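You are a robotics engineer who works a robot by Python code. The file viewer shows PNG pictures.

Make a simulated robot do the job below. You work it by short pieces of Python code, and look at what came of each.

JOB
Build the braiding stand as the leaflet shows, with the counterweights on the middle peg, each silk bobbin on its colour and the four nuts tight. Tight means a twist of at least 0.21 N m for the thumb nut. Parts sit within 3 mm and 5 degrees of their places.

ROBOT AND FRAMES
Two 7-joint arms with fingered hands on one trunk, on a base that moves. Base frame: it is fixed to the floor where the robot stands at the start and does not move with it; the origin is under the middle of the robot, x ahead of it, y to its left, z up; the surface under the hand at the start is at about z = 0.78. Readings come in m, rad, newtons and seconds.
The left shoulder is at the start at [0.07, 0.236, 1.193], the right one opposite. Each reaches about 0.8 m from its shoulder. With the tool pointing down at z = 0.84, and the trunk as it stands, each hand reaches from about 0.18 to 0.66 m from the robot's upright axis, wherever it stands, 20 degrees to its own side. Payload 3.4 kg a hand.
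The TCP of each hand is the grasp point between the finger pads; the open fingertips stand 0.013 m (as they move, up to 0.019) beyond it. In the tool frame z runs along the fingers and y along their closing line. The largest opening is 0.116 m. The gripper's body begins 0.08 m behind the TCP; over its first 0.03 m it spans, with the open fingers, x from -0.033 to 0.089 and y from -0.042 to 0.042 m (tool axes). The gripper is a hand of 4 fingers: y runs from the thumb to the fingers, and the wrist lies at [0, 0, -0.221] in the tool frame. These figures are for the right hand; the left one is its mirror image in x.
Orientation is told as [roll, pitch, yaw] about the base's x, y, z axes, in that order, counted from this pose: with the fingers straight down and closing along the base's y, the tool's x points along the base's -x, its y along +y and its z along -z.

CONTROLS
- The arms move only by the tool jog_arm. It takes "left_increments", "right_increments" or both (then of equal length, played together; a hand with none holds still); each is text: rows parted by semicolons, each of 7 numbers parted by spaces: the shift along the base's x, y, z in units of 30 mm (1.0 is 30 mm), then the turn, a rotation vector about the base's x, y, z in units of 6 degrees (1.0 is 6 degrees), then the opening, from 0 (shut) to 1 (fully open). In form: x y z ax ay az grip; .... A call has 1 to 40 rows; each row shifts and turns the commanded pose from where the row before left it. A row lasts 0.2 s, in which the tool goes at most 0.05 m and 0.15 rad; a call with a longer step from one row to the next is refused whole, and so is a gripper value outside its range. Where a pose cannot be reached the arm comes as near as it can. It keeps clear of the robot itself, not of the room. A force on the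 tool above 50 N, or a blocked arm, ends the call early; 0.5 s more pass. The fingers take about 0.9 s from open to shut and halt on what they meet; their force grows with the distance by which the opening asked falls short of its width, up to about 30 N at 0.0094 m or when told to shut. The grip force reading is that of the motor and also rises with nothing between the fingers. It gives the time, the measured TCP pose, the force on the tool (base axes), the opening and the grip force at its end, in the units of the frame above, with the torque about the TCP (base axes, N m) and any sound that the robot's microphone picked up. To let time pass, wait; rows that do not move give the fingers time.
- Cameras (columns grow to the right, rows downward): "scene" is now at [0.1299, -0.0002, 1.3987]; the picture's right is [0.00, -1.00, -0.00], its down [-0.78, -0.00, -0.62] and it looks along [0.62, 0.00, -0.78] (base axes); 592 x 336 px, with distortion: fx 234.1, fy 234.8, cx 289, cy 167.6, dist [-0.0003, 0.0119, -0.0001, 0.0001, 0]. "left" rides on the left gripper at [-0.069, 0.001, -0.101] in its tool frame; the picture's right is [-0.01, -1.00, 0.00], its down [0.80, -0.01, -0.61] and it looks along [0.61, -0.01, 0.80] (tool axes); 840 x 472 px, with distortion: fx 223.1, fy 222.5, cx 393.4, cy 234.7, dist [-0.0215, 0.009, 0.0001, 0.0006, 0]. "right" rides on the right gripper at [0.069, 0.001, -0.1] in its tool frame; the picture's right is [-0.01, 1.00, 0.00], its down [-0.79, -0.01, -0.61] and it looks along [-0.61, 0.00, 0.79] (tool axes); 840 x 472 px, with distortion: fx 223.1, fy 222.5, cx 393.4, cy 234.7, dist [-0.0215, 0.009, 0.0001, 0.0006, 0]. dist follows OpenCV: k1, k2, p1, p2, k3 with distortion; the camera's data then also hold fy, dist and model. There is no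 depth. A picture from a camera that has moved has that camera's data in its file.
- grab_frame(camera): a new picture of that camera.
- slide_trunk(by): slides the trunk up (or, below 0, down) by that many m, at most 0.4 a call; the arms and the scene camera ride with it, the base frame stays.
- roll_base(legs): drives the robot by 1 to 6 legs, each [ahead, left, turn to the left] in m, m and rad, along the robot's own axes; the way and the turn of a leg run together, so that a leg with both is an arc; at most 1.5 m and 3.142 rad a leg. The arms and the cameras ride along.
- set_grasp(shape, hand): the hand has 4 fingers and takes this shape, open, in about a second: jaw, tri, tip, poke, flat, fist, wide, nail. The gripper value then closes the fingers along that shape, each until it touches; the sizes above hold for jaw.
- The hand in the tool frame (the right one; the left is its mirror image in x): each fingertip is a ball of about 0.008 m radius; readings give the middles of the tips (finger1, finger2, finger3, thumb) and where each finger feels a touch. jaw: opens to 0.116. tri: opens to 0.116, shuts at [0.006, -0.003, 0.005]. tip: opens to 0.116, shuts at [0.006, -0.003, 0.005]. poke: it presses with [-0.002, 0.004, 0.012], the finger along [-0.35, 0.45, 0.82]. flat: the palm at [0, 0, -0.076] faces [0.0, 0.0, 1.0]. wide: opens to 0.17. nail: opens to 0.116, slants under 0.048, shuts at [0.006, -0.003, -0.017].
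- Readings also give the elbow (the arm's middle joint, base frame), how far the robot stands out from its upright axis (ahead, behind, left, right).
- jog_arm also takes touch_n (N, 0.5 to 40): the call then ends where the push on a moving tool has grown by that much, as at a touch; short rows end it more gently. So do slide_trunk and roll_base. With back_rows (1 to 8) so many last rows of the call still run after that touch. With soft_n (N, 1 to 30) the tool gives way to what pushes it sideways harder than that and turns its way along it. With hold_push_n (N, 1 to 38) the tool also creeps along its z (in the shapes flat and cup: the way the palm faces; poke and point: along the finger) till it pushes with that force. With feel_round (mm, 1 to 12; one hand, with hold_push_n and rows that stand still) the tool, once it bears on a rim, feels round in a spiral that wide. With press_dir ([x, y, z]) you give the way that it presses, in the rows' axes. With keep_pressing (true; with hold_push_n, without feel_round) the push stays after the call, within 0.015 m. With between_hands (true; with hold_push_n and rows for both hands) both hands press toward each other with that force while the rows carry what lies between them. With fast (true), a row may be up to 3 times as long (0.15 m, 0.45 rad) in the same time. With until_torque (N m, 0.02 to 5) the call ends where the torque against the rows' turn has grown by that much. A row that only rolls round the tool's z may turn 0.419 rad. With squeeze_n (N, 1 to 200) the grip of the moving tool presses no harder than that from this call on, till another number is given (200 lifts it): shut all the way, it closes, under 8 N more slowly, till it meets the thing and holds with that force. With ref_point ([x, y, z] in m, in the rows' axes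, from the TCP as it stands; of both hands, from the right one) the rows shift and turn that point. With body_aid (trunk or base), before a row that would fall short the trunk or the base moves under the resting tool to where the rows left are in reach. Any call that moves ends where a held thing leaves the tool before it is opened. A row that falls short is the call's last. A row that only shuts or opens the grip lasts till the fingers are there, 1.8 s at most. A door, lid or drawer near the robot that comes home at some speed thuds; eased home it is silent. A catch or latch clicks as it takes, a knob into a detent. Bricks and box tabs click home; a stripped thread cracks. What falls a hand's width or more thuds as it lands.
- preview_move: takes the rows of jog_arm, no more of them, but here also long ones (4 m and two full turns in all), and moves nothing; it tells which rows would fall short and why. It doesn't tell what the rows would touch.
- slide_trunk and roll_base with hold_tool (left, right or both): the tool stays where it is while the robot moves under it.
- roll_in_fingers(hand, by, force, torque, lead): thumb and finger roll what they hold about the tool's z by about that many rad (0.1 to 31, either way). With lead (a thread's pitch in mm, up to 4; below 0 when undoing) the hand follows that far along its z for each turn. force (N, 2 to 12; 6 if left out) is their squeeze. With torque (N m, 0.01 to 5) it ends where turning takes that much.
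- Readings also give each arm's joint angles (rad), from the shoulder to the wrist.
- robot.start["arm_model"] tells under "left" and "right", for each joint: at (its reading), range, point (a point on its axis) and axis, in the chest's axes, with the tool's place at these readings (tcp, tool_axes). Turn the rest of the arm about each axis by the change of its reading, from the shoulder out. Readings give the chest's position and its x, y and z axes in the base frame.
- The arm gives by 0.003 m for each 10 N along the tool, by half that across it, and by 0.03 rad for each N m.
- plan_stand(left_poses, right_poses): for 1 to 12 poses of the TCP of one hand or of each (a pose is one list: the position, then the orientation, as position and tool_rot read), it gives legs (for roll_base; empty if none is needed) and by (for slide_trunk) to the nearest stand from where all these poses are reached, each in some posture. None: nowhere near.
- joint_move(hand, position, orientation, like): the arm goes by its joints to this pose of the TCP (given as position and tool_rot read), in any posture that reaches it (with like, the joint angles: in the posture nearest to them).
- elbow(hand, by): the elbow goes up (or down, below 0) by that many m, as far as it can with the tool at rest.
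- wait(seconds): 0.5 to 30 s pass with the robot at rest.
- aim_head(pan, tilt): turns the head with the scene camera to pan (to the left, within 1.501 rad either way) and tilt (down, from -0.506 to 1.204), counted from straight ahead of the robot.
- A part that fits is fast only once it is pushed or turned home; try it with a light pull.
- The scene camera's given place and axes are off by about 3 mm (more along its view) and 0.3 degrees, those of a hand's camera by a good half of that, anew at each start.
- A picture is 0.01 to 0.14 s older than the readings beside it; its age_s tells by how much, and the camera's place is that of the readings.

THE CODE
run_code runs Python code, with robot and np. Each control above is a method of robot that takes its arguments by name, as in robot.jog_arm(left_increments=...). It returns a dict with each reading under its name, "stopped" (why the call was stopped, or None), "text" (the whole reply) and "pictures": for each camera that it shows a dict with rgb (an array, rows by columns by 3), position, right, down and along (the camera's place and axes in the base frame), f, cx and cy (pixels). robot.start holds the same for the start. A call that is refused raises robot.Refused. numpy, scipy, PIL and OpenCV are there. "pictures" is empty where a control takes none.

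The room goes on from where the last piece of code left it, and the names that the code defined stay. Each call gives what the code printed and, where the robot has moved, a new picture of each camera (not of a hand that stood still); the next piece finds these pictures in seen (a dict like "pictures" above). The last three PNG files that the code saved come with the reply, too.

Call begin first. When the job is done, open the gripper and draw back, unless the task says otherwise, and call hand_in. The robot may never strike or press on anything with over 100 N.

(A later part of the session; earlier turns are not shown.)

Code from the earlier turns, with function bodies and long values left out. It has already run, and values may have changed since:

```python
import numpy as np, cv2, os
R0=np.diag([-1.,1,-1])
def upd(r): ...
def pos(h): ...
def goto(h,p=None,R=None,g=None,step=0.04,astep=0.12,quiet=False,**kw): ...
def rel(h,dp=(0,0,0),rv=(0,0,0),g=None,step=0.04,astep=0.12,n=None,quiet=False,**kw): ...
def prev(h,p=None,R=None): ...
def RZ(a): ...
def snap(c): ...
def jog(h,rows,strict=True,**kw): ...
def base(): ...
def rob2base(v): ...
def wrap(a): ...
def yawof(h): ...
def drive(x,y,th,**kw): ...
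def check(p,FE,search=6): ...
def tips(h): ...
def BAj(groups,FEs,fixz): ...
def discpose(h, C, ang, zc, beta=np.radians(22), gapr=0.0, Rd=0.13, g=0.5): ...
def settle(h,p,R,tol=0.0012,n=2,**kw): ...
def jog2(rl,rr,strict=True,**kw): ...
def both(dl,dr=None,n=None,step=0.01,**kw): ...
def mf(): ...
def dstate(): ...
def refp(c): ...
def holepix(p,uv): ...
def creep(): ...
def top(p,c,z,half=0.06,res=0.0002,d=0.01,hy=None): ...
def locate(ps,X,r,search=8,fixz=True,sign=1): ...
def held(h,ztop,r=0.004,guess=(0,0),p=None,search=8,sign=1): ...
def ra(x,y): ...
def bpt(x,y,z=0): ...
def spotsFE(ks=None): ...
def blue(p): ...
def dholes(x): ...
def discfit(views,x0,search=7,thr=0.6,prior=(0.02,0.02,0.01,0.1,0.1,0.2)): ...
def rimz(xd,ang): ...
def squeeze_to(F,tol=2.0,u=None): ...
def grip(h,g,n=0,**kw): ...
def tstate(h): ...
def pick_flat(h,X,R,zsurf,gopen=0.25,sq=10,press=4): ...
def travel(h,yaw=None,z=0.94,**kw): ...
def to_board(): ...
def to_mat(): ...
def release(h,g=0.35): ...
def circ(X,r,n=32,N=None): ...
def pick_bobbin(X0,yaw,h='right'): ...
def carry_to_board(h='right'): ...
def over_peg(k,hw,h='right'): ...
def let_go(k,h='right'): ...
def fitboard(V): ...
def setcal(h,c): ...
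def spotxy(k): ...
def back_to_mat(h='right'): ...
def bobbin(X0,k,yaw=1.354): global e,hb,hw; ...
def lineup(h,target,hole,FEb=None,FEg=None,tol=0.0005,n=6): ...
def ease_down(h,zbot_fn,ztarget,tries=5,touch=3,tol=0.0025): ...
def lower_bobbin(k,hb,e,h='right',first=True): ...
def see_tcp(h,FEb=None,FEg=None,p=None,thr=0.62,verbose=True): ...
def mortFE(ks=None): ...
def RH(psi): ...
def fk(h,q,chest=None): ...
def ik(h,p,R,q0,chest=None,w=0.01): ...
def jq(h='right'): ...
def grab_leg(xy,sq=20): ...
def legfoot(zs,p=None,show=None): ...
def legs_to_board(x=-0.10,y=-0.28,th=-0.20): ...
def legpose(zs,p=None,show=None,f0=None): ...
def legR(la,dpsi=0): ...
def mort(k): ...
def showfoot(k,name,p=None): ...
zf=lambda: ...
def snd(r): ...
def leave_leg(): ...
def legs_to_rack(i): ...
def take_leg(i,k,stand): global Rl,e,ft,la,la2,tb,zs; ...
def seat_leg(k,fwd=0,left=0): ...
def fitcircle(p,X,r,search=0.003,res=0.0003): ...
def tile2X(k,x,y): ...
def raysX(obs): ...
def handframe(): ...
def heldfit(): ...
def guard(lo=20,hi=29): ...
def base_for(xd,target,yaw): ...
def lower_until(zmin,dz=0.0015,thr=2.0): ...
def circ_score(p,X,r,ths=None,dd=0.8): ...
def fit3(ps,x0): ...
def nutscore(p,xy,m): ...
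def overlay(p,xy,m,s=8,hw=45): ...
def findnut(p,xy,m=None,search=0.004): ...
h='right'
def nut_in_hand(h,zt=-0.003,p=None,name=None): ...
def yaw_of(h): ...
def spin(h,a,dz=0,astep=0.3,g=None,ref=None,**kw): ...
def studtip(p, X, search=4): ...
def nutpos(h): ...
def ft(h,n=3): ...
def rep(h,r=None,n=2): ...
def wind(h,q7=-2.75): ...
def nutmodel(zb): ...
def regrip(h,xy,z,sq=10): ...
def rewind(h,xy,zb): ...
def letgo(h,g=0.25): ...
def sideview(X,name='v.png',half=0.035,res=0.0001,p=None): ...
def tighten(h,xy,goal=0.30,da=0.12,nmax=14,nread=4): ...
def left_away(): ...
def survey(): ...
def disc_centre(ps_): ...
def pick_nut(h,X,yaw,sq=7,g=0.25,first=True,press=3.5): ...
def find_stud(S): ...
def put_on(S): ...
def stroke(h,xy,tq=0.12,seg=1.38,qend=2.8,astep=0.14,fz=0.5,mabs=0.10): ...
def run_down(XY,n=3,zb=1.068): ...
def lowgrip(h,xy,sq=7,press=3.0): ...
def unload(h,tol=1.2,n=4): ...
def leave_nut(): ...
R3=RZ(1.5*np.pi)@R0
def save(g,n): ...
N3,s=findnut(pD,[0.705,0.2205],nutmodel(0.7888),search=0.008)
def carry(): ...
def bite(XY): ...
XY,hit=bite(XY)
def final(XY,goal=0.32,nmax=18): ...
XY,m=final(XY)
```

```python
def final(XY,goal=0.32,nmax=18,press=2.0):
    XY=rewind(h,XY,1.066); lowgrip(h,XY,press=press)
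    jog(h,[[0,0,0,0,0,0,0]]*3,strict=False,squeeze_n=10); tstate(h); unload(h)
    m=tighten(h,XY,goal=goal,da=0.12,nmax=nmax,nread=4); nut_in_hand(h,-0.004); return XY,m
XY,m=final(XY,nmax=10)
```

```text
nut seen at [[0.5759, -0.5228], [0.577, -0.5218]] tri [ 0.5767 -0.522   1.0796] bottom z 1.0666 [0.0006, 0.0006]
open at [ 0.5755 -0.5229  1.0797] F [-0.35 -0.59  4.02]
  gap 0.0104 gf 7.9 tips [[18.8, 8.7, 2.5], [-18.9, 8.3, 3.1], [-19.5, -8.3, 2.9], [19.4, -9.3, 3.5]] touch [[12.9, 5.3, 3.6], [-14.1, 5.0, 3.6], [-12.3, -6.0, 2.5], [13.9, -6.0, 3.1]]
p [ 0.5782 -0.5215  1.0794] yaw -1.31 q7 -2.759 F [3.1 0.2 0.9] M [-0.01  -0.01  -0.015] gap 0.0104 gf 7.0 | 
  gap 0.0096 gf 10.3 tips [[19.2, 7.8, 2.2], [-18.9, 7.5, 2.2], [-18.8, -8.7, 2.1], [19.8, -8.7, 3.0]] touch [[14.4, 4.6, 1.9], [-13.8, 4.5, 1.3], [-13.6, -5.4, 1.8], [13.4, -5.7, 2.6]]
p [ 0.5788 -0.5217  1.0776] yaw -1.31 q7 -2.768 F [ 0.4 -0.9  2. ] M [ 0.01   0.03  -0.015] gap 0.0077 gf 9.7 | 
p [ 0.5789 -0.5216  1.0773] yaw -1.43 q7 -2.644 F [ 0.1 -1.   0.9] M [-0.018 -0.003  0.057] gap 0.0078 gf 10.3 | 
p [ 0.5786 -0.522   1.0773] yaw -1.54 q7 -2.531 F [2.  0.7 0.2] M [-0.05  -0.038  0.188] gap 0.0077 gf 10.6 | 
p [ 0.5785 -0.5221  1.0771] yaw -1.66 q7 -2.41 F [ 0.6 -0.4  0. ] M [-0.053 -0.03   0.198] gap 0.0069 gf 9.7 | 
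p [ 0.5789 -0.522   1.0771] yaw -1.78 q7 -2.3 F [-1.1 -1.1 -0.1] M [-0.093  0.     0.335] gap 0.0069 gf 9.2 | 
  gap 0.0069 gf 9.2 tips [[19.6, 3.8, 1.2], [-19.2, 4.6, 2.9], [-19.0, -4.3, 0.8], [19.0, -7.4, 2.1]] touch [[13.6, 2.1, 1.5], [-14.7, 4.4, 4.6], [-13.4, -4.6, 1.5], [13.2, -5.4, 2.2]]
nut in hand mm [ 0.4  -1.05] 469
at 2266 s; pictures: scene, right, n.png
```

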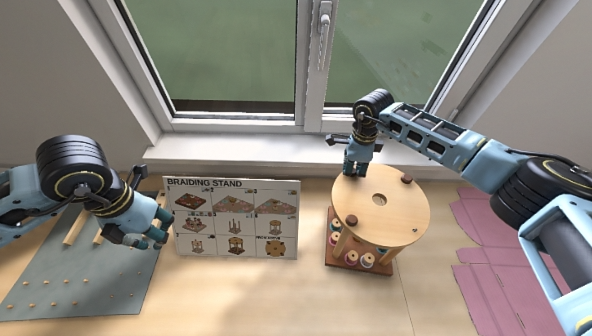

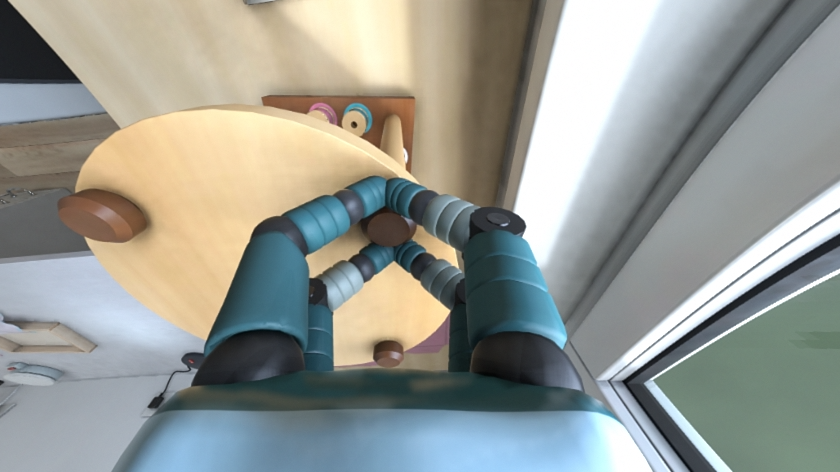

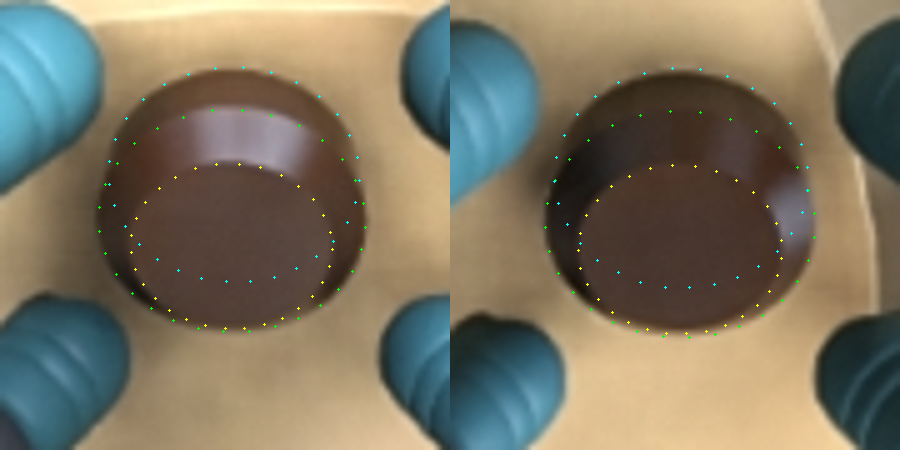

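```python
leave_nut()
travel('right',np.pi,z=1.165,g=0.3); to_mat(); drive(0.075,0.45,0.30); upd(robot.slide_trunk(by=-0.21))
goto(h,[0.62,0.27,0.92],R3,g=0.5,step=0.025); jq(h)
_=prev(h,[0.707,0.22,0.80],R3)
goto(h,[0.69,0.20,0.875],R3,g=0.25,step=0.02); jq(h); pD=snap(h)
save(top(pD,[0.70,0.21],0.805,half=0.06,res=0.00015,hy=0.06),'t.png')
N3,s=findnut(pD,N3,nutmodel(0.7888),search=0.006); print(N3,s)
```

```text
q [1.304, 0.604, -1.251, 1.389, -1.819, 1.684, -0.899] elbow [0.3186, -0.6878, 1.3588]
base [ 0.0617  0.497  -0.088 ] stop None t 2279.0
base [0.0768 0.4469 0.304 ] stop None t 2280.8
t=2286.6 right p=[0.6195 0.2714 0.9183] rpy=[ 0.001  0.005 -1.569] F=[-0.1, -0.1, 0.5] M=[-0.03, 0.0, 0.01] gap=0.0576 gf=0.1 stop=None
  q [1.101, 1.145, -1.19, 1.765, -1.763, 1.55, -2.262] elbow [0.401, 0.0515, 1.1504]
every row is in reach
right fingertips at the last pose, as now bent (base frame): [[0.745, 0.238, 0.795], [0.745, 0.2, 0.795], [0.671, 0.201, 0.795], [0.671, 0.239, 0.795]]
t=2289.4 right p=[0.6915 0.1982 0.874 ] rpy=[ 0.002 -0.002 -1.571] F=[0.1, -0.2, 0.0] M=[-0.03, -0.01, 0.01] gap=0.0292 gf=0.0 stop=None
  q [1.084, 1.052, -1.203, 1.321, -1.787, 1.45, -2.608] elbow [0.4167, 0.0721, 1.1418]
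[0.7062 0.2184] 438.04079586720115
at 2289 s; pictures: scene, right, left, t.png
```

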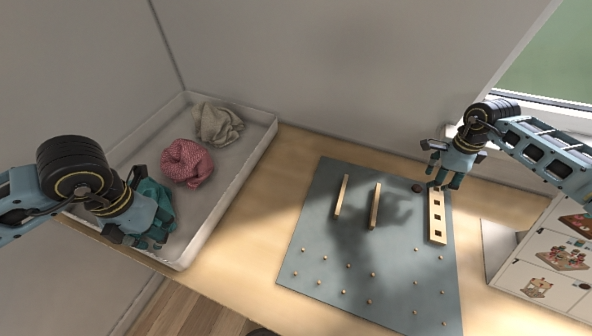

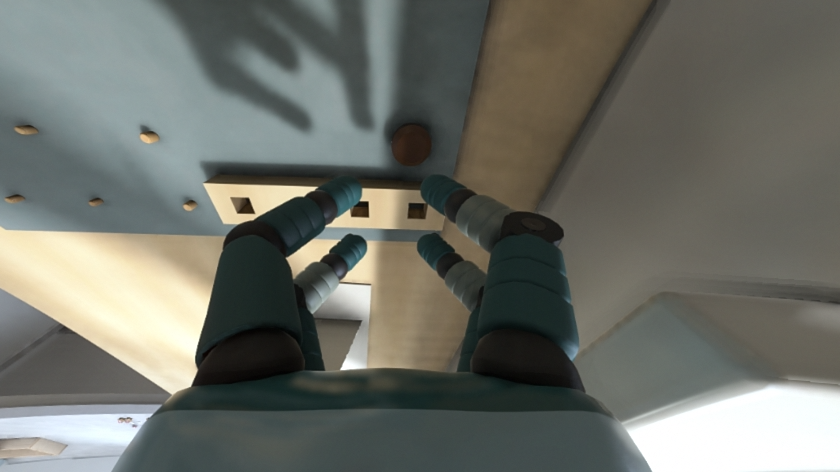

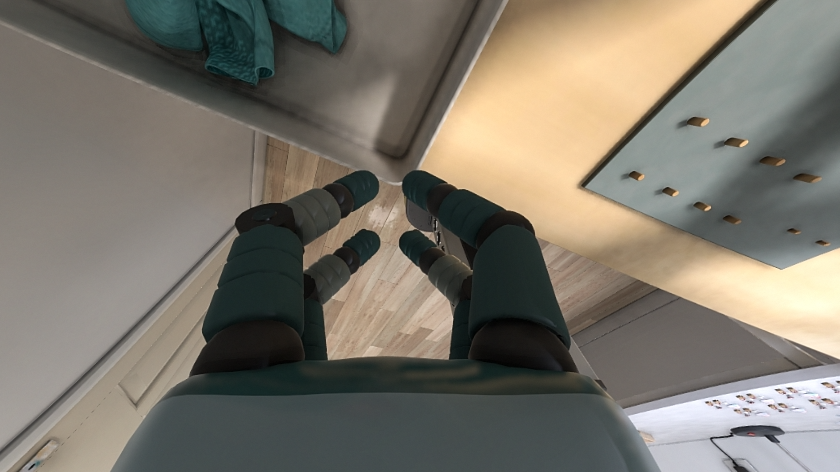

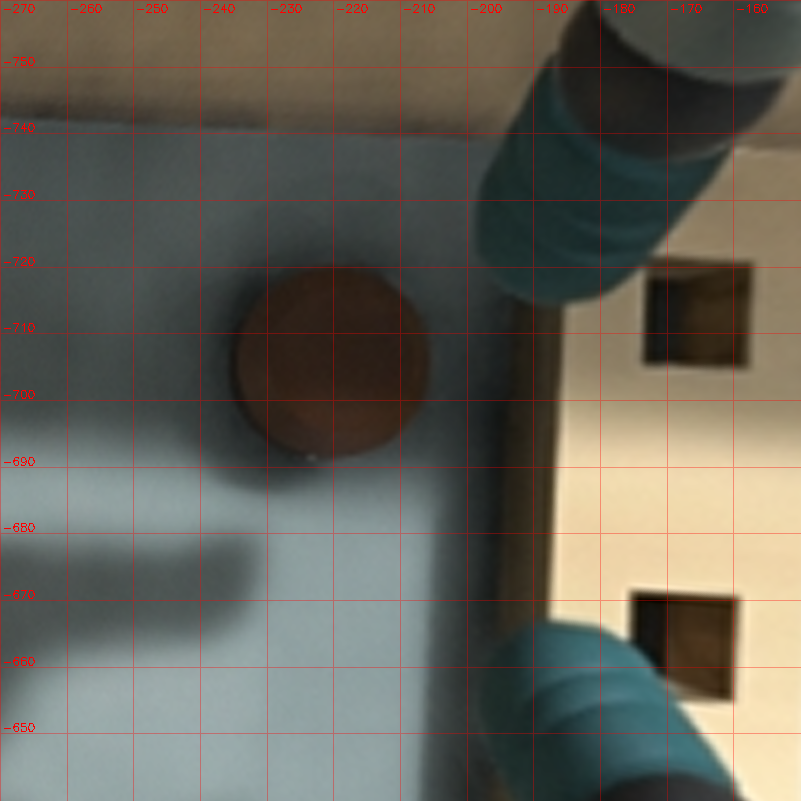

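```python
N3=np.array([0.7064,0.219])
goto(h,np.r_[N3,0.862],RZ(1.5*np.pi-0.045)@R0,step=0.01)
pick_nut(h,N3,1.5*np.pi-0.045,first=False); jq(h)
```

```text
t=2291.2 right p=[0.706  0.2198 0.8629] rpy=[-0.003  0.    -1.619] F=[0.3, 0.5, 0.0] M=[-0.01, -0.03, 0.01] gap=0.0291 gf=0.0 stop=None
[0.707  0.2177] 477.59297941377605
[0.7066 0.2199] 454.29769053839374
offset mm [0.6 1.9]
offset mm [-3.3  1.6]
offset mm [0.8 0.4]
open at [0.7056 0.2204 0.8025] F [ 0.11 -0.24  0.14] touch None
open at [0.7056 0.2203 0.8022] F [ 0.59 -0.2   3.49] touch [[0.0172, 0.0253, 0.0139], [-0.0189, 0.0249, 0.014], [-0.0185, -0.0248, 0.0139], [0.018, -0.0234, 0.014]]
open at [0.7057 0.2203 0.8022] F [-0.15  0.    3.56] touch [[0.0183, 0.0243, 0.0141], [-0.0187, 0.0251, 0.0139], [-0.0185, -0.0253, 0.0137], None]
t=2303.6 right p=[0.7048 0.2191 0.8001] rpy=[ 0.004 -0.001 -1.611] F=[0.6, 0.5, 2.7] M=[-0.03, -0.03, -0.04] gap=0.0034 gf=6.6 stop=None
  gap 0.0034 gf 6.6 tips [[19.0, 7.4, 3.7], [-18.8, 4.2, 4.2], [-18.6, -7.6, 3.8], [19.0, -6.3, 3.1]] touch [[14.2, 3.8, 3.2], None, [-15.2, -5.2, 3.7], None]
t=2305.5 right p=[0.7059 0.2202 0.8248] rpy=[ 0.004 -0.001 -1.611] F=[-0.4, -0.3, -0.6] M=[0.0, 0.02, 0.01] gap=0.0035 gf=7.5 stop=None
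  gap 0.0035 gf 7.5 tips [[19.0, 7.4, 3.7], [-18.8, 4.2, 4.2], [-18.6, -7.6, 3.8], [19.0, -6.3, 3.1]] touch [[15.1, 4.0, 2.8], None, [-14.6, -5.2, 3.9], None]
nut in hand mm [ 0.84 -1.07] 414
  q [1.045, 0.909, -1.23, 1.138, -1.826, 1.36, -2.602] elbow [0.4307, 0.1025, 1.1173]
at 2306 s; pictures: scene, right, n.png
```

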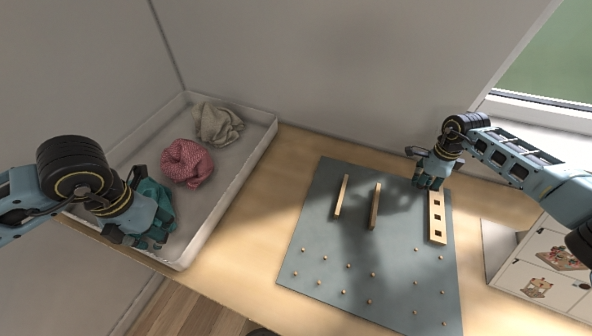

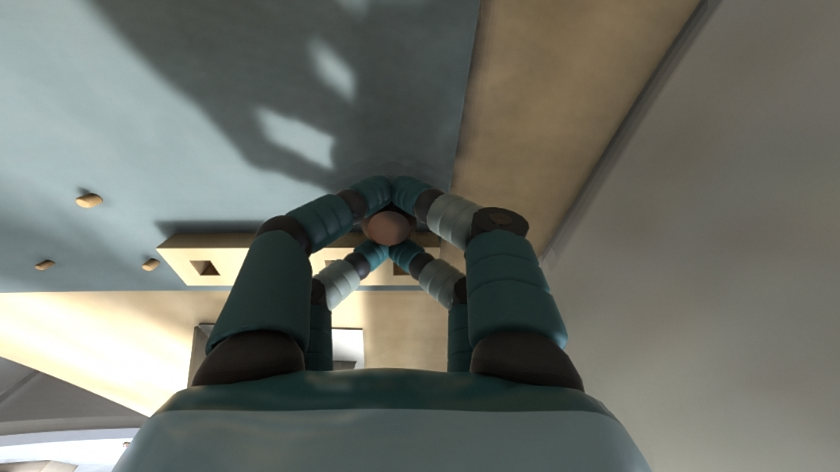

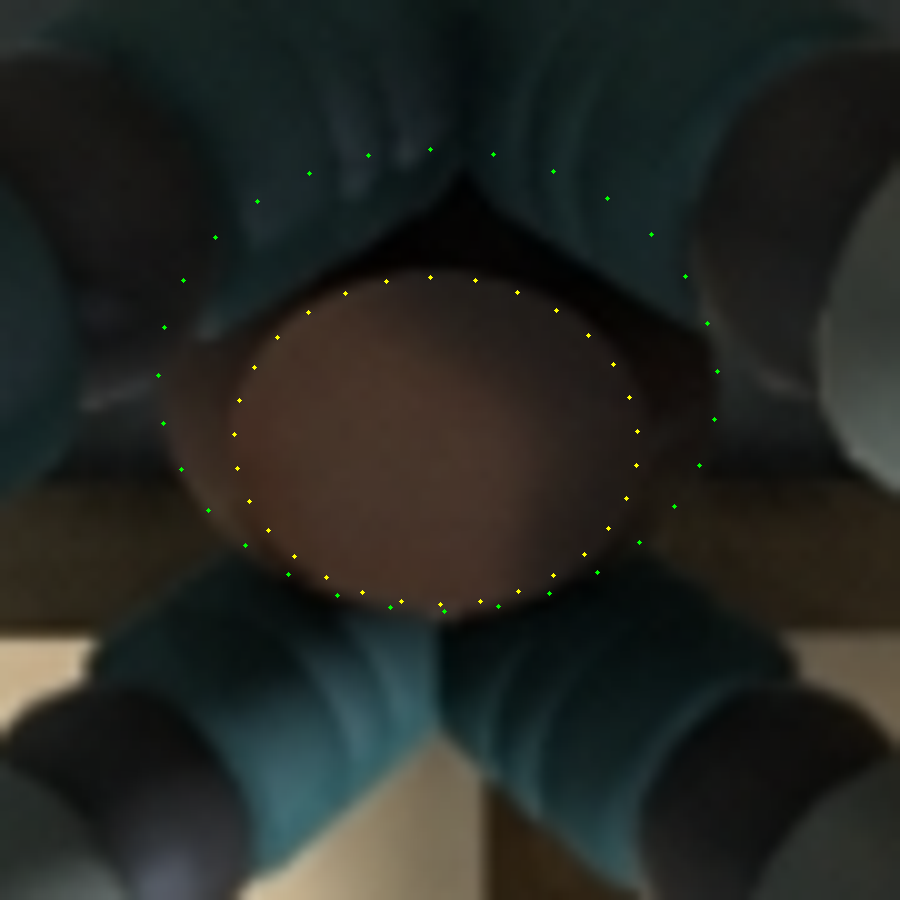

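```python
goto(h,[0.68,0.255,0.822],step=0.008,quiet=True); goto(h,[0.60,0.27,0.812],R3,step=0.01); tstate(h)
rel(h,[0,0,-0.016],step=0.001,touch_n=2); X=pos(h).copy(); letgo(h); rel(h,[0,0,0.04],step=0.008,quiet=True)
pick_nut(h,X,1.5*np.pi,first=False,sq=6,press=2.5)
```

```text
t=2309.5 right p=[0.6011 0.2715 0.8116] rpy=[ 0.003  0.    -1.573] F=[0.2, -0.5, -0.7] M=[-0.02, 0.02, -0.01] gap=0.0035 gf=6.5 stop=None
  gap 0.0035 gf 6.5 tips [[19.0, 7.4, 3.7], [-18.8, 4.2, 4.2], [-18.6, -7.6, 3.8], [19.0, -6.3, 3.1]] touch [[14.5, 3.6, 2.7], None, [-15.3, -5.0, 4.4], None]
t=2312.9 right p=[0.6004 0.2712 0.8012] rpy=[ 0.001  0.    -1.573] F=[-0.3, 0.0, -0.5] M=[-0.01, -0.02, 0.03] gap=0.0035 gf=7.2 stop=stopped in row 14 (right hand): the force on the tool changed by as much as was asked; the commanded pose now lies on the row's line, as far along as the tool got
[0.5997 0.27  ] 762.5908111563635
[0.6019 0.2705] 790.4776963250534
offset mm [0.1 1.1]
offset mm [-0.   0.3]
open at [0.6005 0.2703 0.8024] F [-0.22  0.15  1.88] touch [None, [-0.0193, 0.0245, 0.0136], None, [0.0237, -0.0249, 0.0141]]
open at [0.6003 0.2701 0.8024] F [-0.13  0.17  1.71] touch [None, None, None, [0.0146, -0.0251, 0.0141]]
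open at [0.6008 0.2704 0.8022] F [-1.1   0.48  3.72] touch [[0.0193, 0.0234, 0.0137], [-0.0179, 0.0246, 0.0147], [-0.0177, -0.0258, 0.0139], None]
t=2326.3 right p=[0.5993 0.2702 0.8007] rpy=[-0.001 -0.001 -1.565] F=[-0.3, 0.2, 0.7] M=[0.02, 0.02, 0.0] gap=0.0109 gf=6.0 stop=None
  gap 0.0109 gf 6.0 tips [[18.9, 7.9, 3.4], [-18.8, 7.1, 2.2], [-18.2, -7.7, 2.7], [17.8, -11.5, 3.3]] touch [[13.1, 5.4, 3.1], [-13.2, 4.5, 2.1], [-14.0, -5.5, 3.3], [13.8, -8.4, 4.4]]
t=2328.2 right p=[0.5984 0.271  0.8252] rpy=[-0.001 -0.001 -1.565] F=[-1.1, 0.3, 0.4] M=[0.02, -0.03, -0.01] gap=0.0108 gf=5.9 stop=None
  gap 0.0108 gf 5.9 tips [[18.9, 7.9, 3.4], [-19.2, 8.1, 3.1], [-18.2, -7.7, 2.7], [17.8, -11.5, 3.3]] touch [[13.0, 6.2, 3.1], [-13.4, 3.9, 2.3], [-13.7, -5.3, 2.8], [12.6, -8.1, 2.0]]
nut in hand mm [ 0.62 -0.89] 596
at 2328 s; pictures: scene, right, n.png
```

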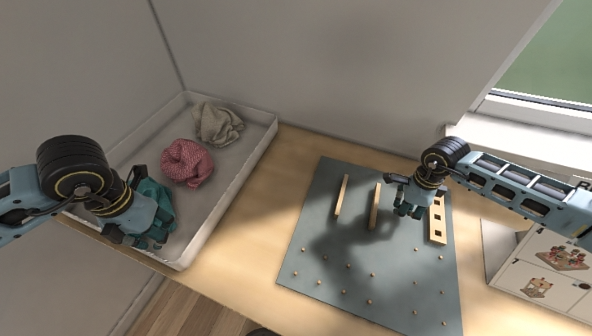

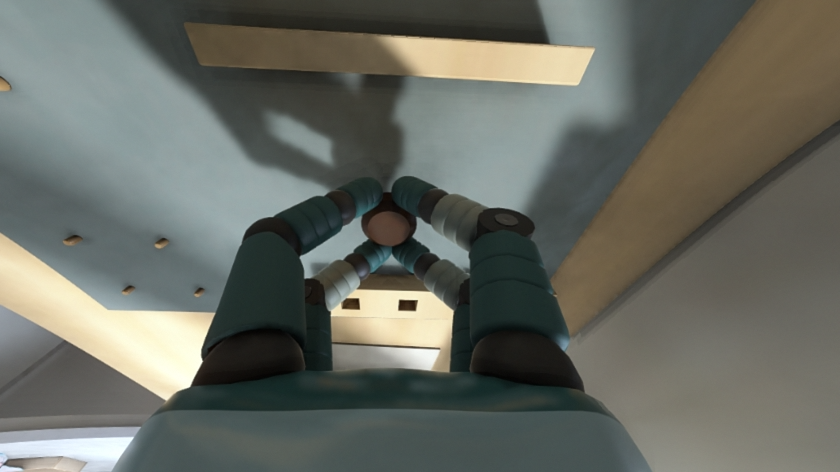

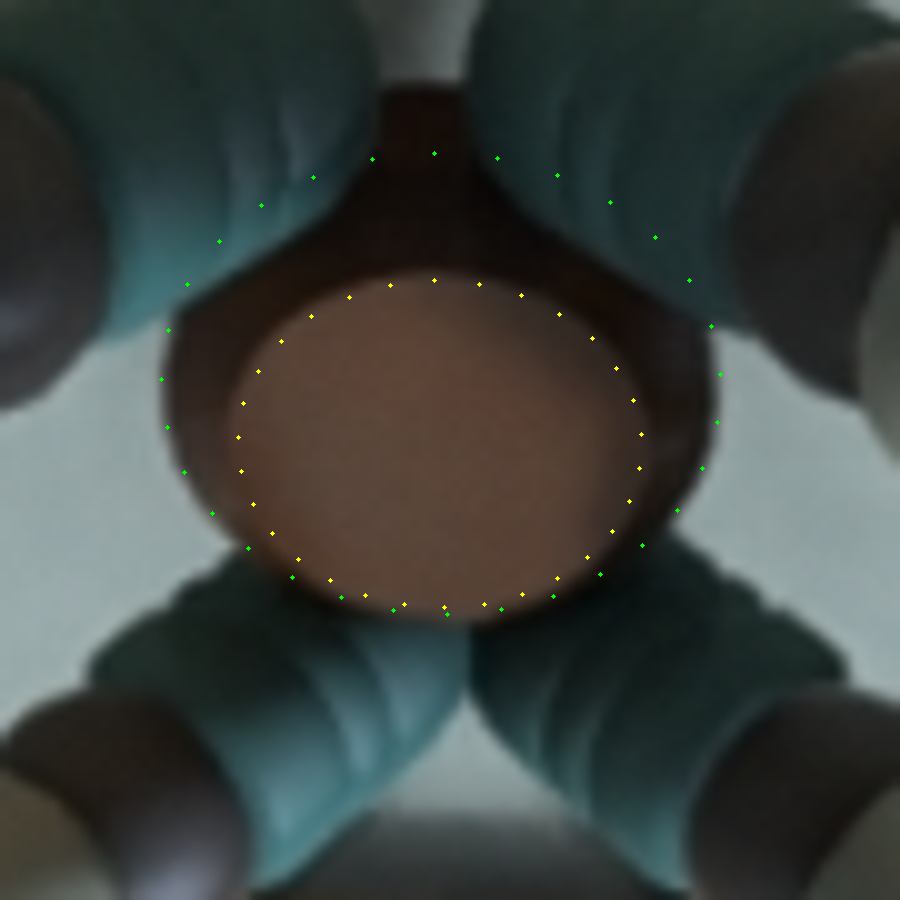

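```python
nh=carry(); pts=find_stud([0.391,-0.639,1.0765])
```

```text
base [ 0.058   0.4523 -0.099 ] stop None t 2338.1
base [ 0.0275 -0.2934 -0.097 ] stop None t 2343.4
  gap 0.008 gf 5.8 tips [[19.4, 7.7, 3.0], [-19.0, 7.6, 2.6], [-19.0, -7.8, 2.8], [17.8, -10.8, 4.2]] touch [[12.6, 5.1, 3.5], [-13.8, 3.3, 2.5], [-14.7, -4.9, 3.3], [13.7, -7.9, 4.0]]
nut in hand mm [ 0.69 -1.02] 509
  q [0.969, 1.326, -1.194, 1.997, -1.787, 1.442, -2.826] elbow [0.1265, -0.8018, 1.3702]
[ 0.3904 -0.6392  1.0765] 3.78
[ 0.3899 -0.6405  1.0765] 4.07
[ 0.3897 -0.6378  1.0765] 2.92
[ 0.3901 -0.6385  1.0765] 5.84
at 2353 s; pictures: scene, right, left, n.png
```

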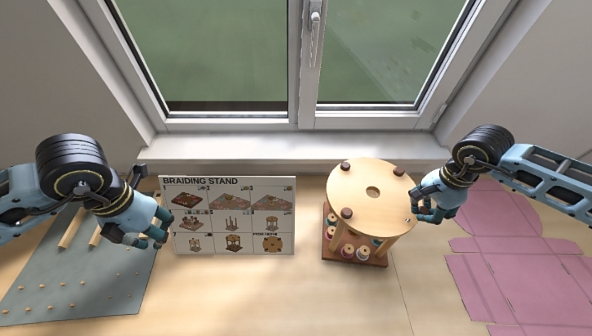

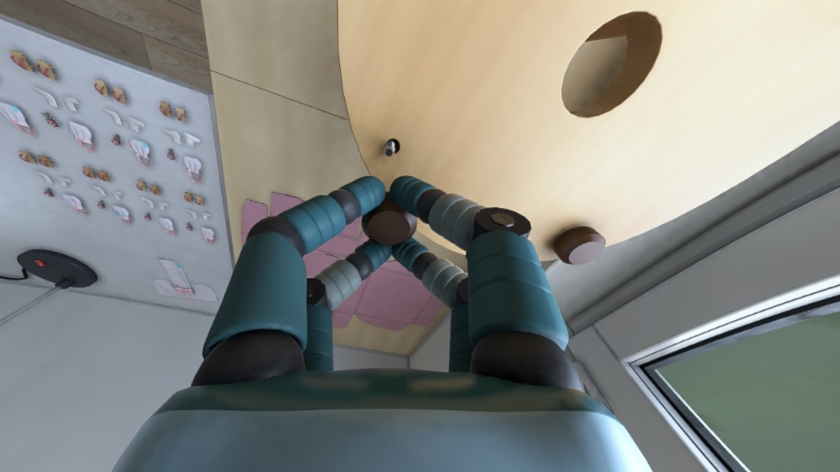

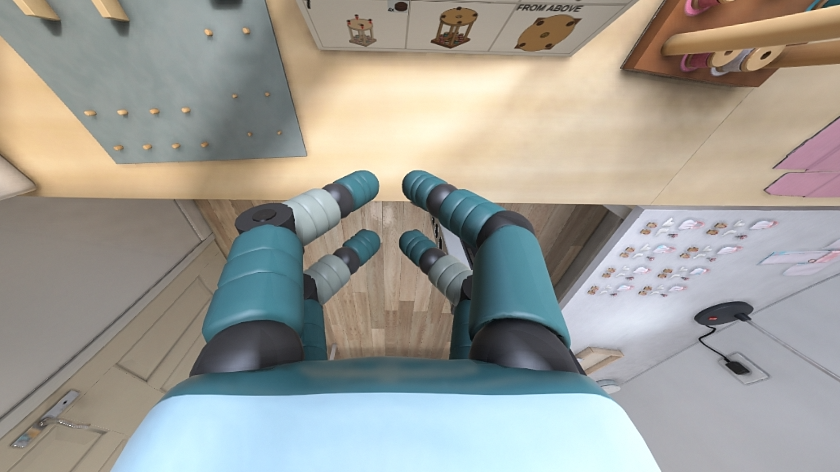

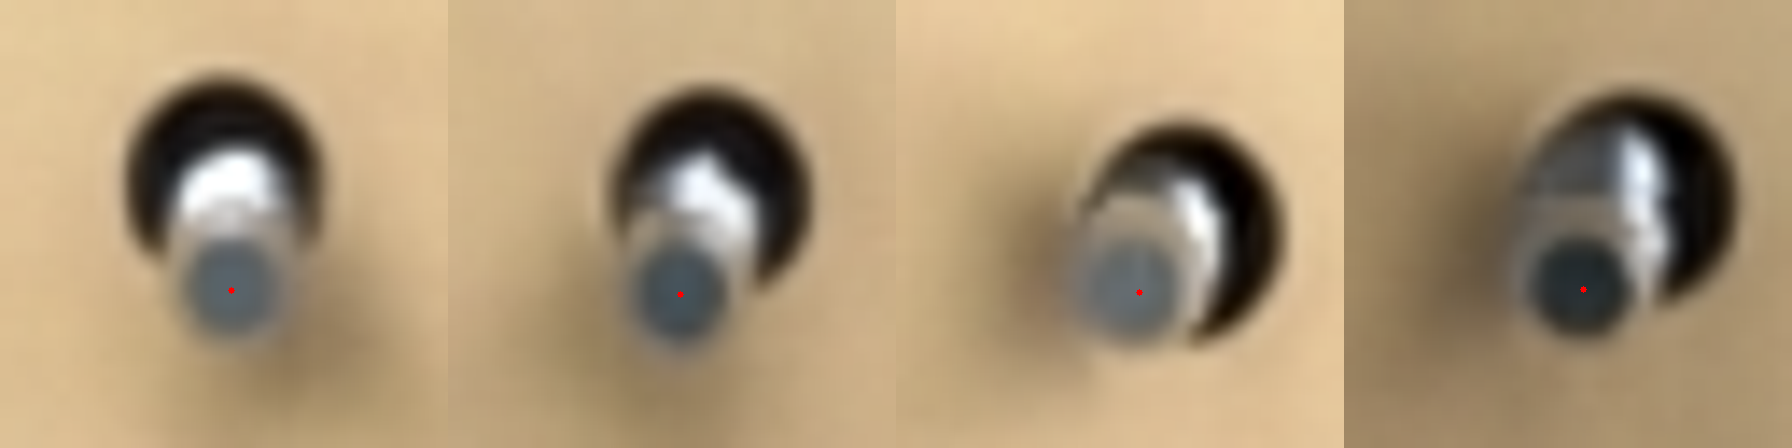

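```python
S=pts.mean(0); NH=np.array([0.0003,-0.001,0.0132])
ok=put_on(S)
if ok:
    XY=S[:2]; rel(h,[0,0,-0.0007],quiet=True); rep(h); stroke(h,XY,fz=1.0); tstate(h)
```

```text
[-0.0016 -0.0005  0.0081]
[0.0002 0.0012 0.0036]
nut bottom [ 0.3902 -0.6397  1.0697]
  gap 0.0071 gf 6.1 tips [[19.4, 7.7, 3.0], [-19.0, 7.6, 2.6], [-19.0, -7.8, 2.8], [18.2, -11.5, 4.4]] touch [[14.0, 4.9, 2.9], [-13.9, 2.5, 2.6], [-14.2, -3.7, 3.2], [13.8, -8.1, 4.3]]
p [ 0.3912 -0.6398  1.0829] yaw -1.33 q7 -2.735 F [-0.2  0.3 -1.4] M [0.03 0.02 0.  ] gap 0.0071 gf 6.2 | stopped in row 13 (right hand): the force on the tool changed by as mu
nut in hand mm [ 1.24 -0.78] 500
p [ 0.393  -0.6377  1.0837] yaw -1.33 q7 -2.733 F [-0.5 -0.5  1. ] M [-0.025  0.01   0.015] gap 0.0071 gf 6.2 | 
p [ 0.3901 -0.6398  1.083 ] yaw -2.71 q7 -1.354 F [0.5 0.3 1.4] M [0.015 0.03  0.015] gap 0.0071 gf 6.3 | 
p [ 0.3879 -0.6397  1.0839] yaw 2.19 q7 0.012 F [ 0.7  0.5 -1.3] M [ 0.04 -0.03  0.01] gap 0.0071 gf 5.5 | 
p [ 0.3896 -0.6384  1.0824] yaw 0.82 q7 1.389 F [-0.4  0.5  1.4] M [-0.005 -0.01   0.025] gap 0.0071 gf 6.1 | 
p [ 0.3909 -0.6387  1.0815] yaw -0.57 q7 2.766 F [0.5 1.  1.2] M [-0.015 -0.02   0.   ] gap 0.0071 gf 5.8 | 
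  gap 0.0071 gf 5.8 tips [[19.4, 7.7, 3.0], [-19.0, 7.6, 2.6], [-19.0, -7.8, 2.8], [18.2, -11.5, 4.4]] touch [[14.2, 5.6, 3.3], [-13.7, 4.7, 3.3], [-14.1, -4.3, 3.0], [14.5, -7.7, 3.3]]
at 2376 s; pictures: scene, right
```

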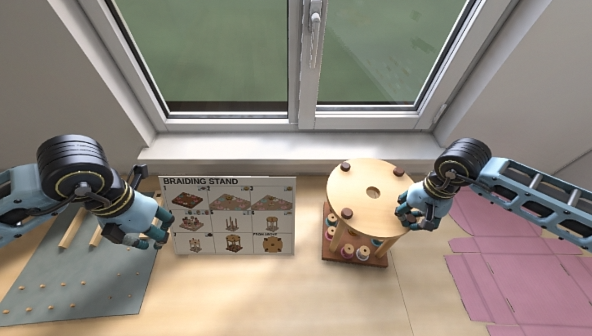

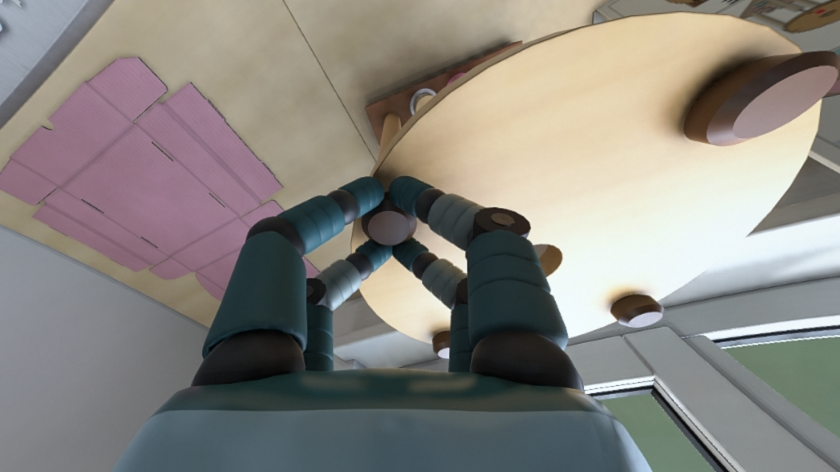

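```python
NH=np.array([0.0,-0.0004,0.0132])
XY,hit=run_down(XY); print(hit); tstate(h)
```

```text
nut seen at [[0.3911, -0.6405], [0.3895, -0.6389], [0.3895, -0.6415], [0.3906, -0.6409]] tri [ 0.3901 -0.6403  1.0823] bottom z 1.0693 [0.0005, 0.001, 0.0011, 0.0004]
open at [ 0.3889 -0.6404  1.0811] F [-0.27  0.1   0.27] touch None
  gap 0.0106 gf 6.0 tips [[19.4, 10.5, 4.6], [-18.4, 6.9, 3.3], [-19.1, -7.7, 3.1], [18.9, -12.0, 4.2]] touch [[13.8, 7.7, 4.5], [-13.0, 6.4, 3.3], [-12.6, -5.6, 2.3], [13.4, -6.8, 4.2]]
p [ 0.3898 -0.6394  1.0812] yaw -1.22 q7 -2.84 F [1.4 1.2 0.7] M [0.02  0.005 0.   ] gap 0.0101 gf 7.2 | 
p [ 0.3924 -0.6409  1.08  ] yaw -2.6 q7 -1.473 F [-0.9  1.1  0.3] M [-0.01  0.01  0.03] gap 0.0091 gf 5.4 | 
p [ 0.389  -0.6416  1.0809] yaw 2.3 q7 -0.099 F [-0.5  2.7  0.4] M [0.06  0.03  0.015] gap 0.008 gf 7.5 | 
p [ 0.3897 -0.6393  1.0807] yaw 0.92 q7 1.293 F [1.4 3.  0.1] M [-0.02  0.05  0.  ] gap 0.0081 gf 7.2 | 
p [ 0.39   -0.6395  1.0807] yaw -0.46 q7 2.662 F [2.7 2.5 0.2] M [0.05 0.04 0.03] gap 0.008 gf 7.5 | 
nut seen at [[0.3901, -0.6383], [0.3903, -0.6389], [0.3894, -0.6402], [0.3903, -0.6406]] tri [ 0.39   -0.6394  1.0808] bottom z 1.0678 [0.0013, 0.0002, 0.0007, 0.0006]
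open at [ 0.3918 -0.6395  1.0784] F [0.31 0.02 3.55]
  gap 0.0074 gf 7.2 tips [[19.2, 7.8, 3.1], [-18.8, 7.1, 2.4], [-18.8, -7.5, 3.0], [19.2, -9.7, 3.8]] touch [[13.1, 5.2, 4.0], [-14.3, 4.2, 3.0], [-14.0, -5.1, 2.8], [13.8, -8.0, 6.3]]
p [ 0.3914 -0.6394  1.0789] yaw -1.22 q7 -2.847 F [-0.4  0.4  1.8] M [0.015 0.04  0.025] gap 0.0073 gf 7.0 | 
p [ 0.3891 -0.6399  1.0787] yaw -2.6 q7 -1.475 F [-1.7 -0.5  3.7] M [0.05  0.    0.045] gap 0.0066 gf 6.7 | 
p [ 0.3888 -0.6395  1.0788] yaw 2.3 q7 -0.101 F [-0.5  0.4  1.6] M [ 0.01  -0.035  0.01 ] gap 0.0063 gf 6.7 | 
p [ 0.3909 -0.6397  1.079 ] yaw 0.92 q7 1.279 F [0.1 2.2 0.9] M [-0.015 -0.03   0.08 ] gap 0.0059 gf 7.0 | 
p [ 0.3906 -0.6388  1.0789] yaw -0.46 q7 2.651 F [1.4 0.  1.5] M [-0.015 -0.02   0.065] gap 0.0059 gf 7.3 | 
nut seen at [[0.3909, -0.6393], [0.3895, -0.6376], [0.3895, -0.6396], [0.391, -0.6404]] tri [ 0.3901 -0.6391  1.0807] bottom z 1.0677 [0.0003, 0.001, 0.0006, 0.0006]
open at [ 0.3897 -0.6384  1.0799] F [-0.32 -0.44  3.68]
  gap 0.0132 gf 4.9 tips [[19.5, 10.0, 2.8], [-18.6, 9.1, 2.9], [-18.6, -11.3, 3.6], [19.2, -11.1, 3.0]] touch [[13.8, 5.2, 3.2], [-11.8, 7.0, 2.6], [-12.3, -6.5, 3.1], [13.2, -9.1, 2.7]]
p [ 0.3917 -0.6405  1.079 ] yaw -1.24 q7 -2.829 F [0.2 0.5 0.8] M [ 0.005 -0.005 -0.015] gap 0.0132 gf 5.0 | 
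p [ 0.3886 -0.6389  1.0789] yaw -2.62 q7 -1.461 F [-0.8  0.1  0.1] M [0.005 0.005 0.04 ] gap 0.0117 gf 6.6 | 
p [ 0.3904 -0.6398  1.0782] yaw 2.29 q7 -0.086 F [-0.5  0.   0.3] M [-0.02 -0.02  0.02] gap 0.0116 gf 6.9 | 
p [ 0.3908 -0.6394  1.0782] yaw 0.91 q7 1.295 F [-0.3  0.6 -0.2] M [-0.04   0.01   0.055] gap 0.0099 gf 7.1 | 
p [ 0.392  -0.6395  1.0787] yaw -0.47 q7 2.656 F [-0.4  0.1  1. ] M [-0.025  0.075  0.055] gap 0.0099 gf 7.5 | 
False
  gap 0.0099 gf 7.5 tips [[18.9, 7.6, 3.2], [-19.7, 8.5, 2.8], [-18.8, -7.5, 1.6], [18.7, -9.1, 3.4]] touch [[13.8, 5.9, 2.5], [-13.7, 4.5, 3.4], [-13.7, -5.5, 2.0], [15.4, -7.5, 7.7]]
at 2466 s; pictures: scene, right, n.png
```

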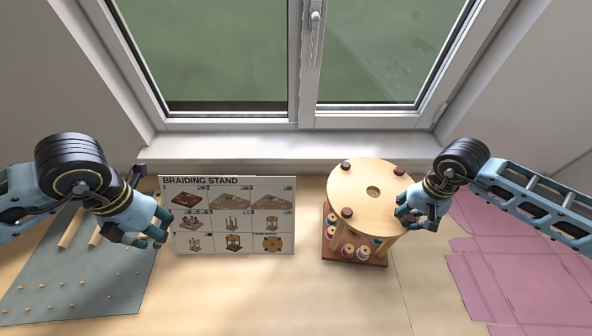

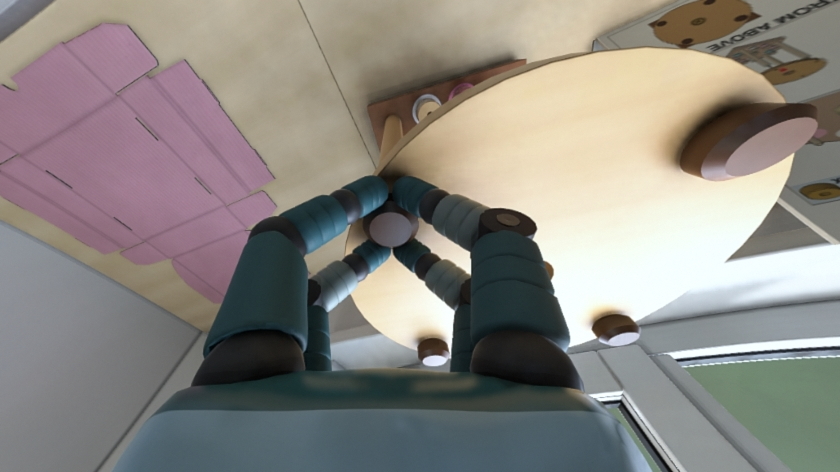

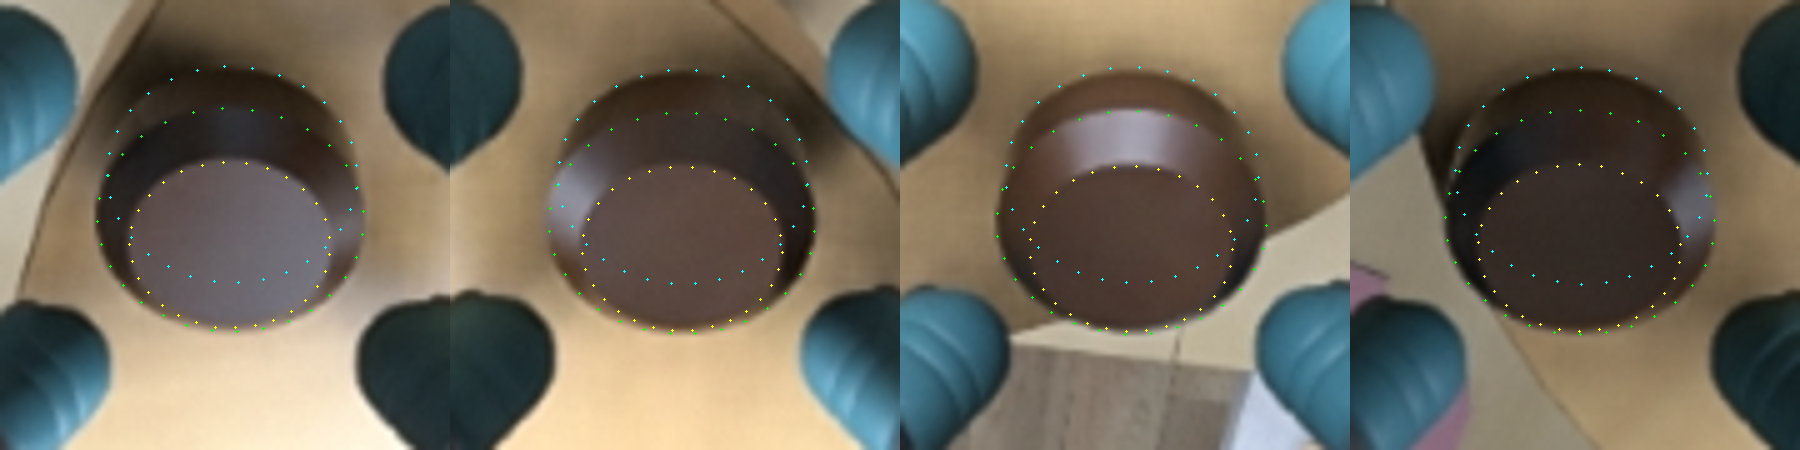

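```python
XY,hit=bite(XY)
if hit: XY,m=final(XY)
```

```text
nut seen at [[0.3903, -0.639], [0.3897, -0.6389], [0.389, -0.6406], [0.3917, -0.6385]] tri [ 0.3903 -0.6393  1.0795] bottom z 1.0665 [0.0004, 0.0006, 0.0015, 0.0017]
open at [ 0.3927 -0.6398  1.0805] F [-0.19  0.29  3.19]
  gap 0.0129 gf 4.8 tips [[19.2, 11.3, 2.3], [-19.1, 9.0, 2.1], [-19.1, -9.2, 1.1], [18.9, -10.4, 3.2]] touch [[13.5, 7.0, 2.6], [-12.1, 6.7, 1.6], [-12.1, -6.7, 2.1], [13.4, -8.2, 2.2]]
p [ 0.3914 -0.6388  1.0779] yaw -1.24 q7 -2.834 F [-0.2  0.   0.8] M [-0.01   0.015  0.02 ] gap 0.0128 gf 4.9 | 
  gap 0.0102 gf 7.5 tips [[19.7, 9.9, 2.8], [-18.1, 7.8, 1.7], [-18.7, -7.7, 2.9], [18.6, -9.9, 3.0]] touch [[13.4, 6.0, 2.2], [-13.3, 6.2, 1.9], [-13.1, -5.4, 2.9], [14.0, -7.9, 3.5]]
p [ 0.3915 -0.6385  1.078 ] yaw -1.24 q7 -2.833 F [0.4 0.3 1.1] M [-0.02 -0.05 -0.04] gap 0.0052 gf 9.2 | 
p [ 0.3912 -0.6387  1.078 ] yaw -1.79 q7 -2.288 F [0.7 0.1 1.2] M [-0.005 -0.005  0.035] gap 0.0042 gf 10.3 | 
p [ 0.391  -0.6392  1.0778] yaw -2.34 q7 -1.74 F [-0.4 -0.2  1.6] M [-0.015  0.02   0.045] gap 0.0042 gf 9.9 | 
p [ 0.3908 -0.6393  1.0776] yaw -2.88 q7 -1.196 F [-0.9 -0.3  1.2] M [0.005 0.015 0.035] gap 0.004 gf 9.9 | 
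p [ 0.3894 -0.6389  1.0785] yaw 2.85 q7 -0.646 F [-0.7  0.3 -0.1] M [-0.015 -0.02   0.05 ] gap 0.004 gf 10.2 | 
p [ 0.3895 -0.6387  1.0786] yaw 2.3 q7 -0.094 F [-1.3  0.8  0.1] M [ 0.035 -0.01   0.075] gap 0.0034 gf 9.9 | 
p [ 0.3889 -0.6389  1.0793] yaw 1.75 q7 0.456 F [-0.2  1.2  4.8] M [ 0.01  -0.09   0.025] gap 0.0 gf 5.1 | 
Traceback (most recent call last):
  File "code156", line 2, in <module>
    XY,hit=bite(XY)
           ~~~~^^^^
  File "code147", line 5, in bite
    hit=stroke(h,XY,seg=0.55,astep=0.07,fz=0.0,mabs=0.13); print(hit); tstate(h); return XY,hit
  File "code136", line 13, in stroke
    if ST['r'][h+'_finger_gap']<0.001 or F[2]>7: raise Short('grip rode up')
                                                 ^^^^^^^^^^^^^^^^^^^^^^^^^^^
Short: grip rode up
at 2502 s; pictures: scene, right, n.png
```

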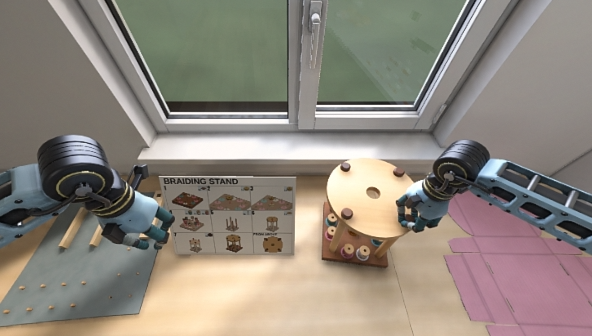

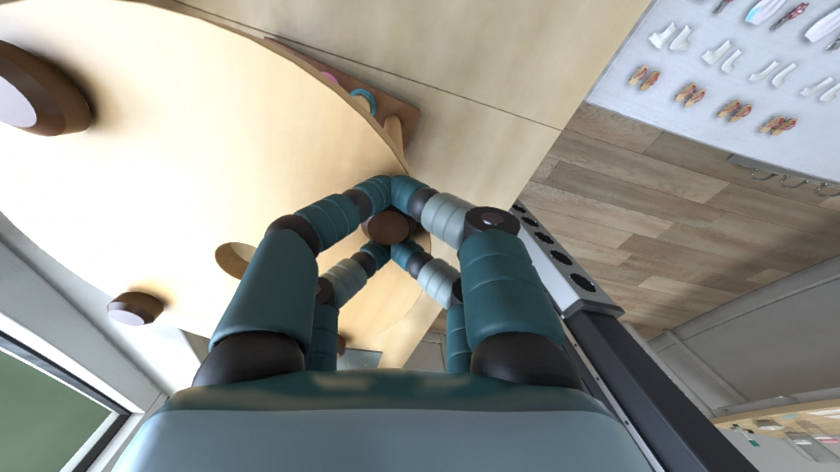

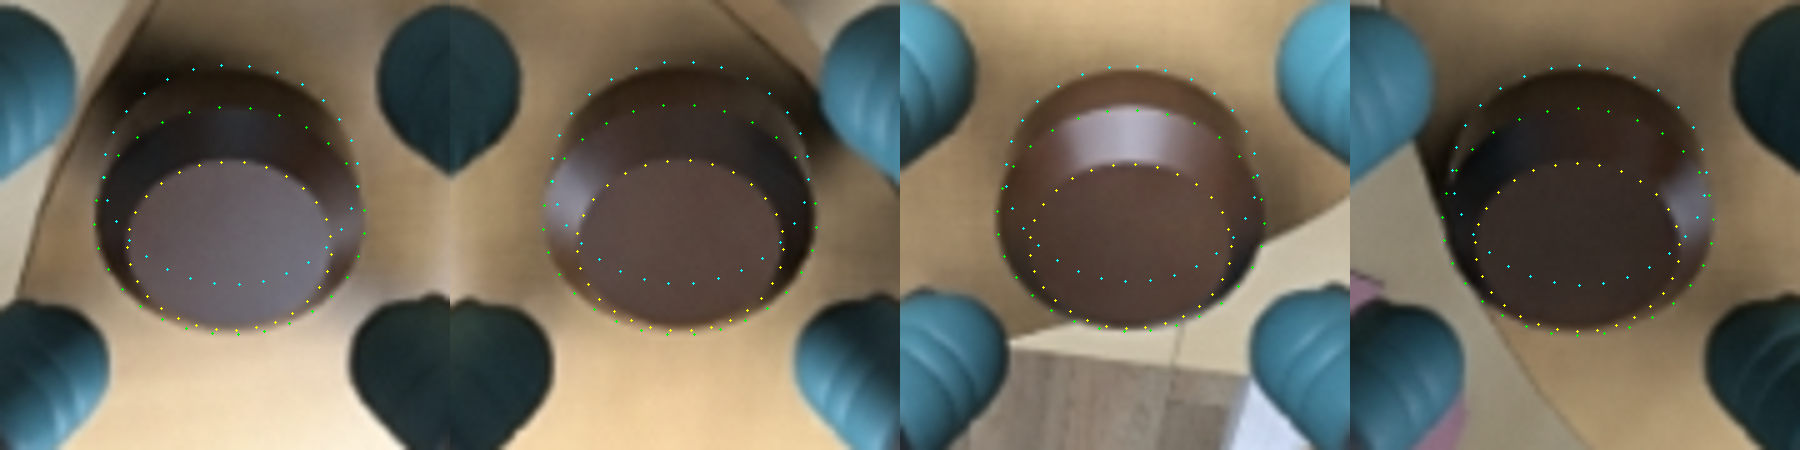

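```python
XY,m=final(XY,nmax=22,press=2.0)
```

```text
nut seen at [[0.3899, -0.6387], [0.3903, -0.6385], [0.3914, -0.6368]] tri [ 0.3905 -0.638   1.0784] bottom z 1.0654 [0.0007, 0.0007, 0.0013]
open at [ 0.391  -0.6367  1.0794] F [-0.29  0.21 11.16]
  gap 0.0045 gf 4.6 tips [[19.0, 4.2, 2.7], [-18.8, 5.2, 2.1], [-19.1, -6.0, 3.1], [18.5, -6.4, 2.7]] touch [[15.7, 4.9, 1.3], None, None, None]
p [ 0.3871 -0.6384  1.0794] yaw -1.26 q7 -2.812 F [-2.9 -0.8  6.2] M [-0.165  0.25   0.04 ] gap 0.0 gf 0.8 | 
  gap 0.0 gf 8.0 tips [[19.3, 1.6, 2.7], [-18.7, 2.2, 3.4], [-18.9, -6.1, 4.6], [18.4, -6.3, 3.4]] touch []
p [ 0.3894 -0.6375  1.0805] yaw -1.26 q7 -2.81 F [ 1.5 -0.3 10.1] M [-0.095 -0.07   0.03 ] gap 0.0 gf 10.4 | 
p [ 0.3947 -0.6374  1.081 ] yaw -1.38 q7 -2.693 F [ 5.8  1.9 12.1] M [-0.092  0.022  0.045] gap 0.0 gf 10.0 | 
  gap 0.0 gf 10.0 tips [[18.9, 6.1, 6.1], [-19.3, 2.4, 3.3], [-19.5, -4.3, 3.7], [19.5, -1.2, 2.2]] touch []
nut in hand mm [-1.69 -3.06] 387
at 2525 s; hardest force stop 64 N; pictures: scene, right, n.png
```

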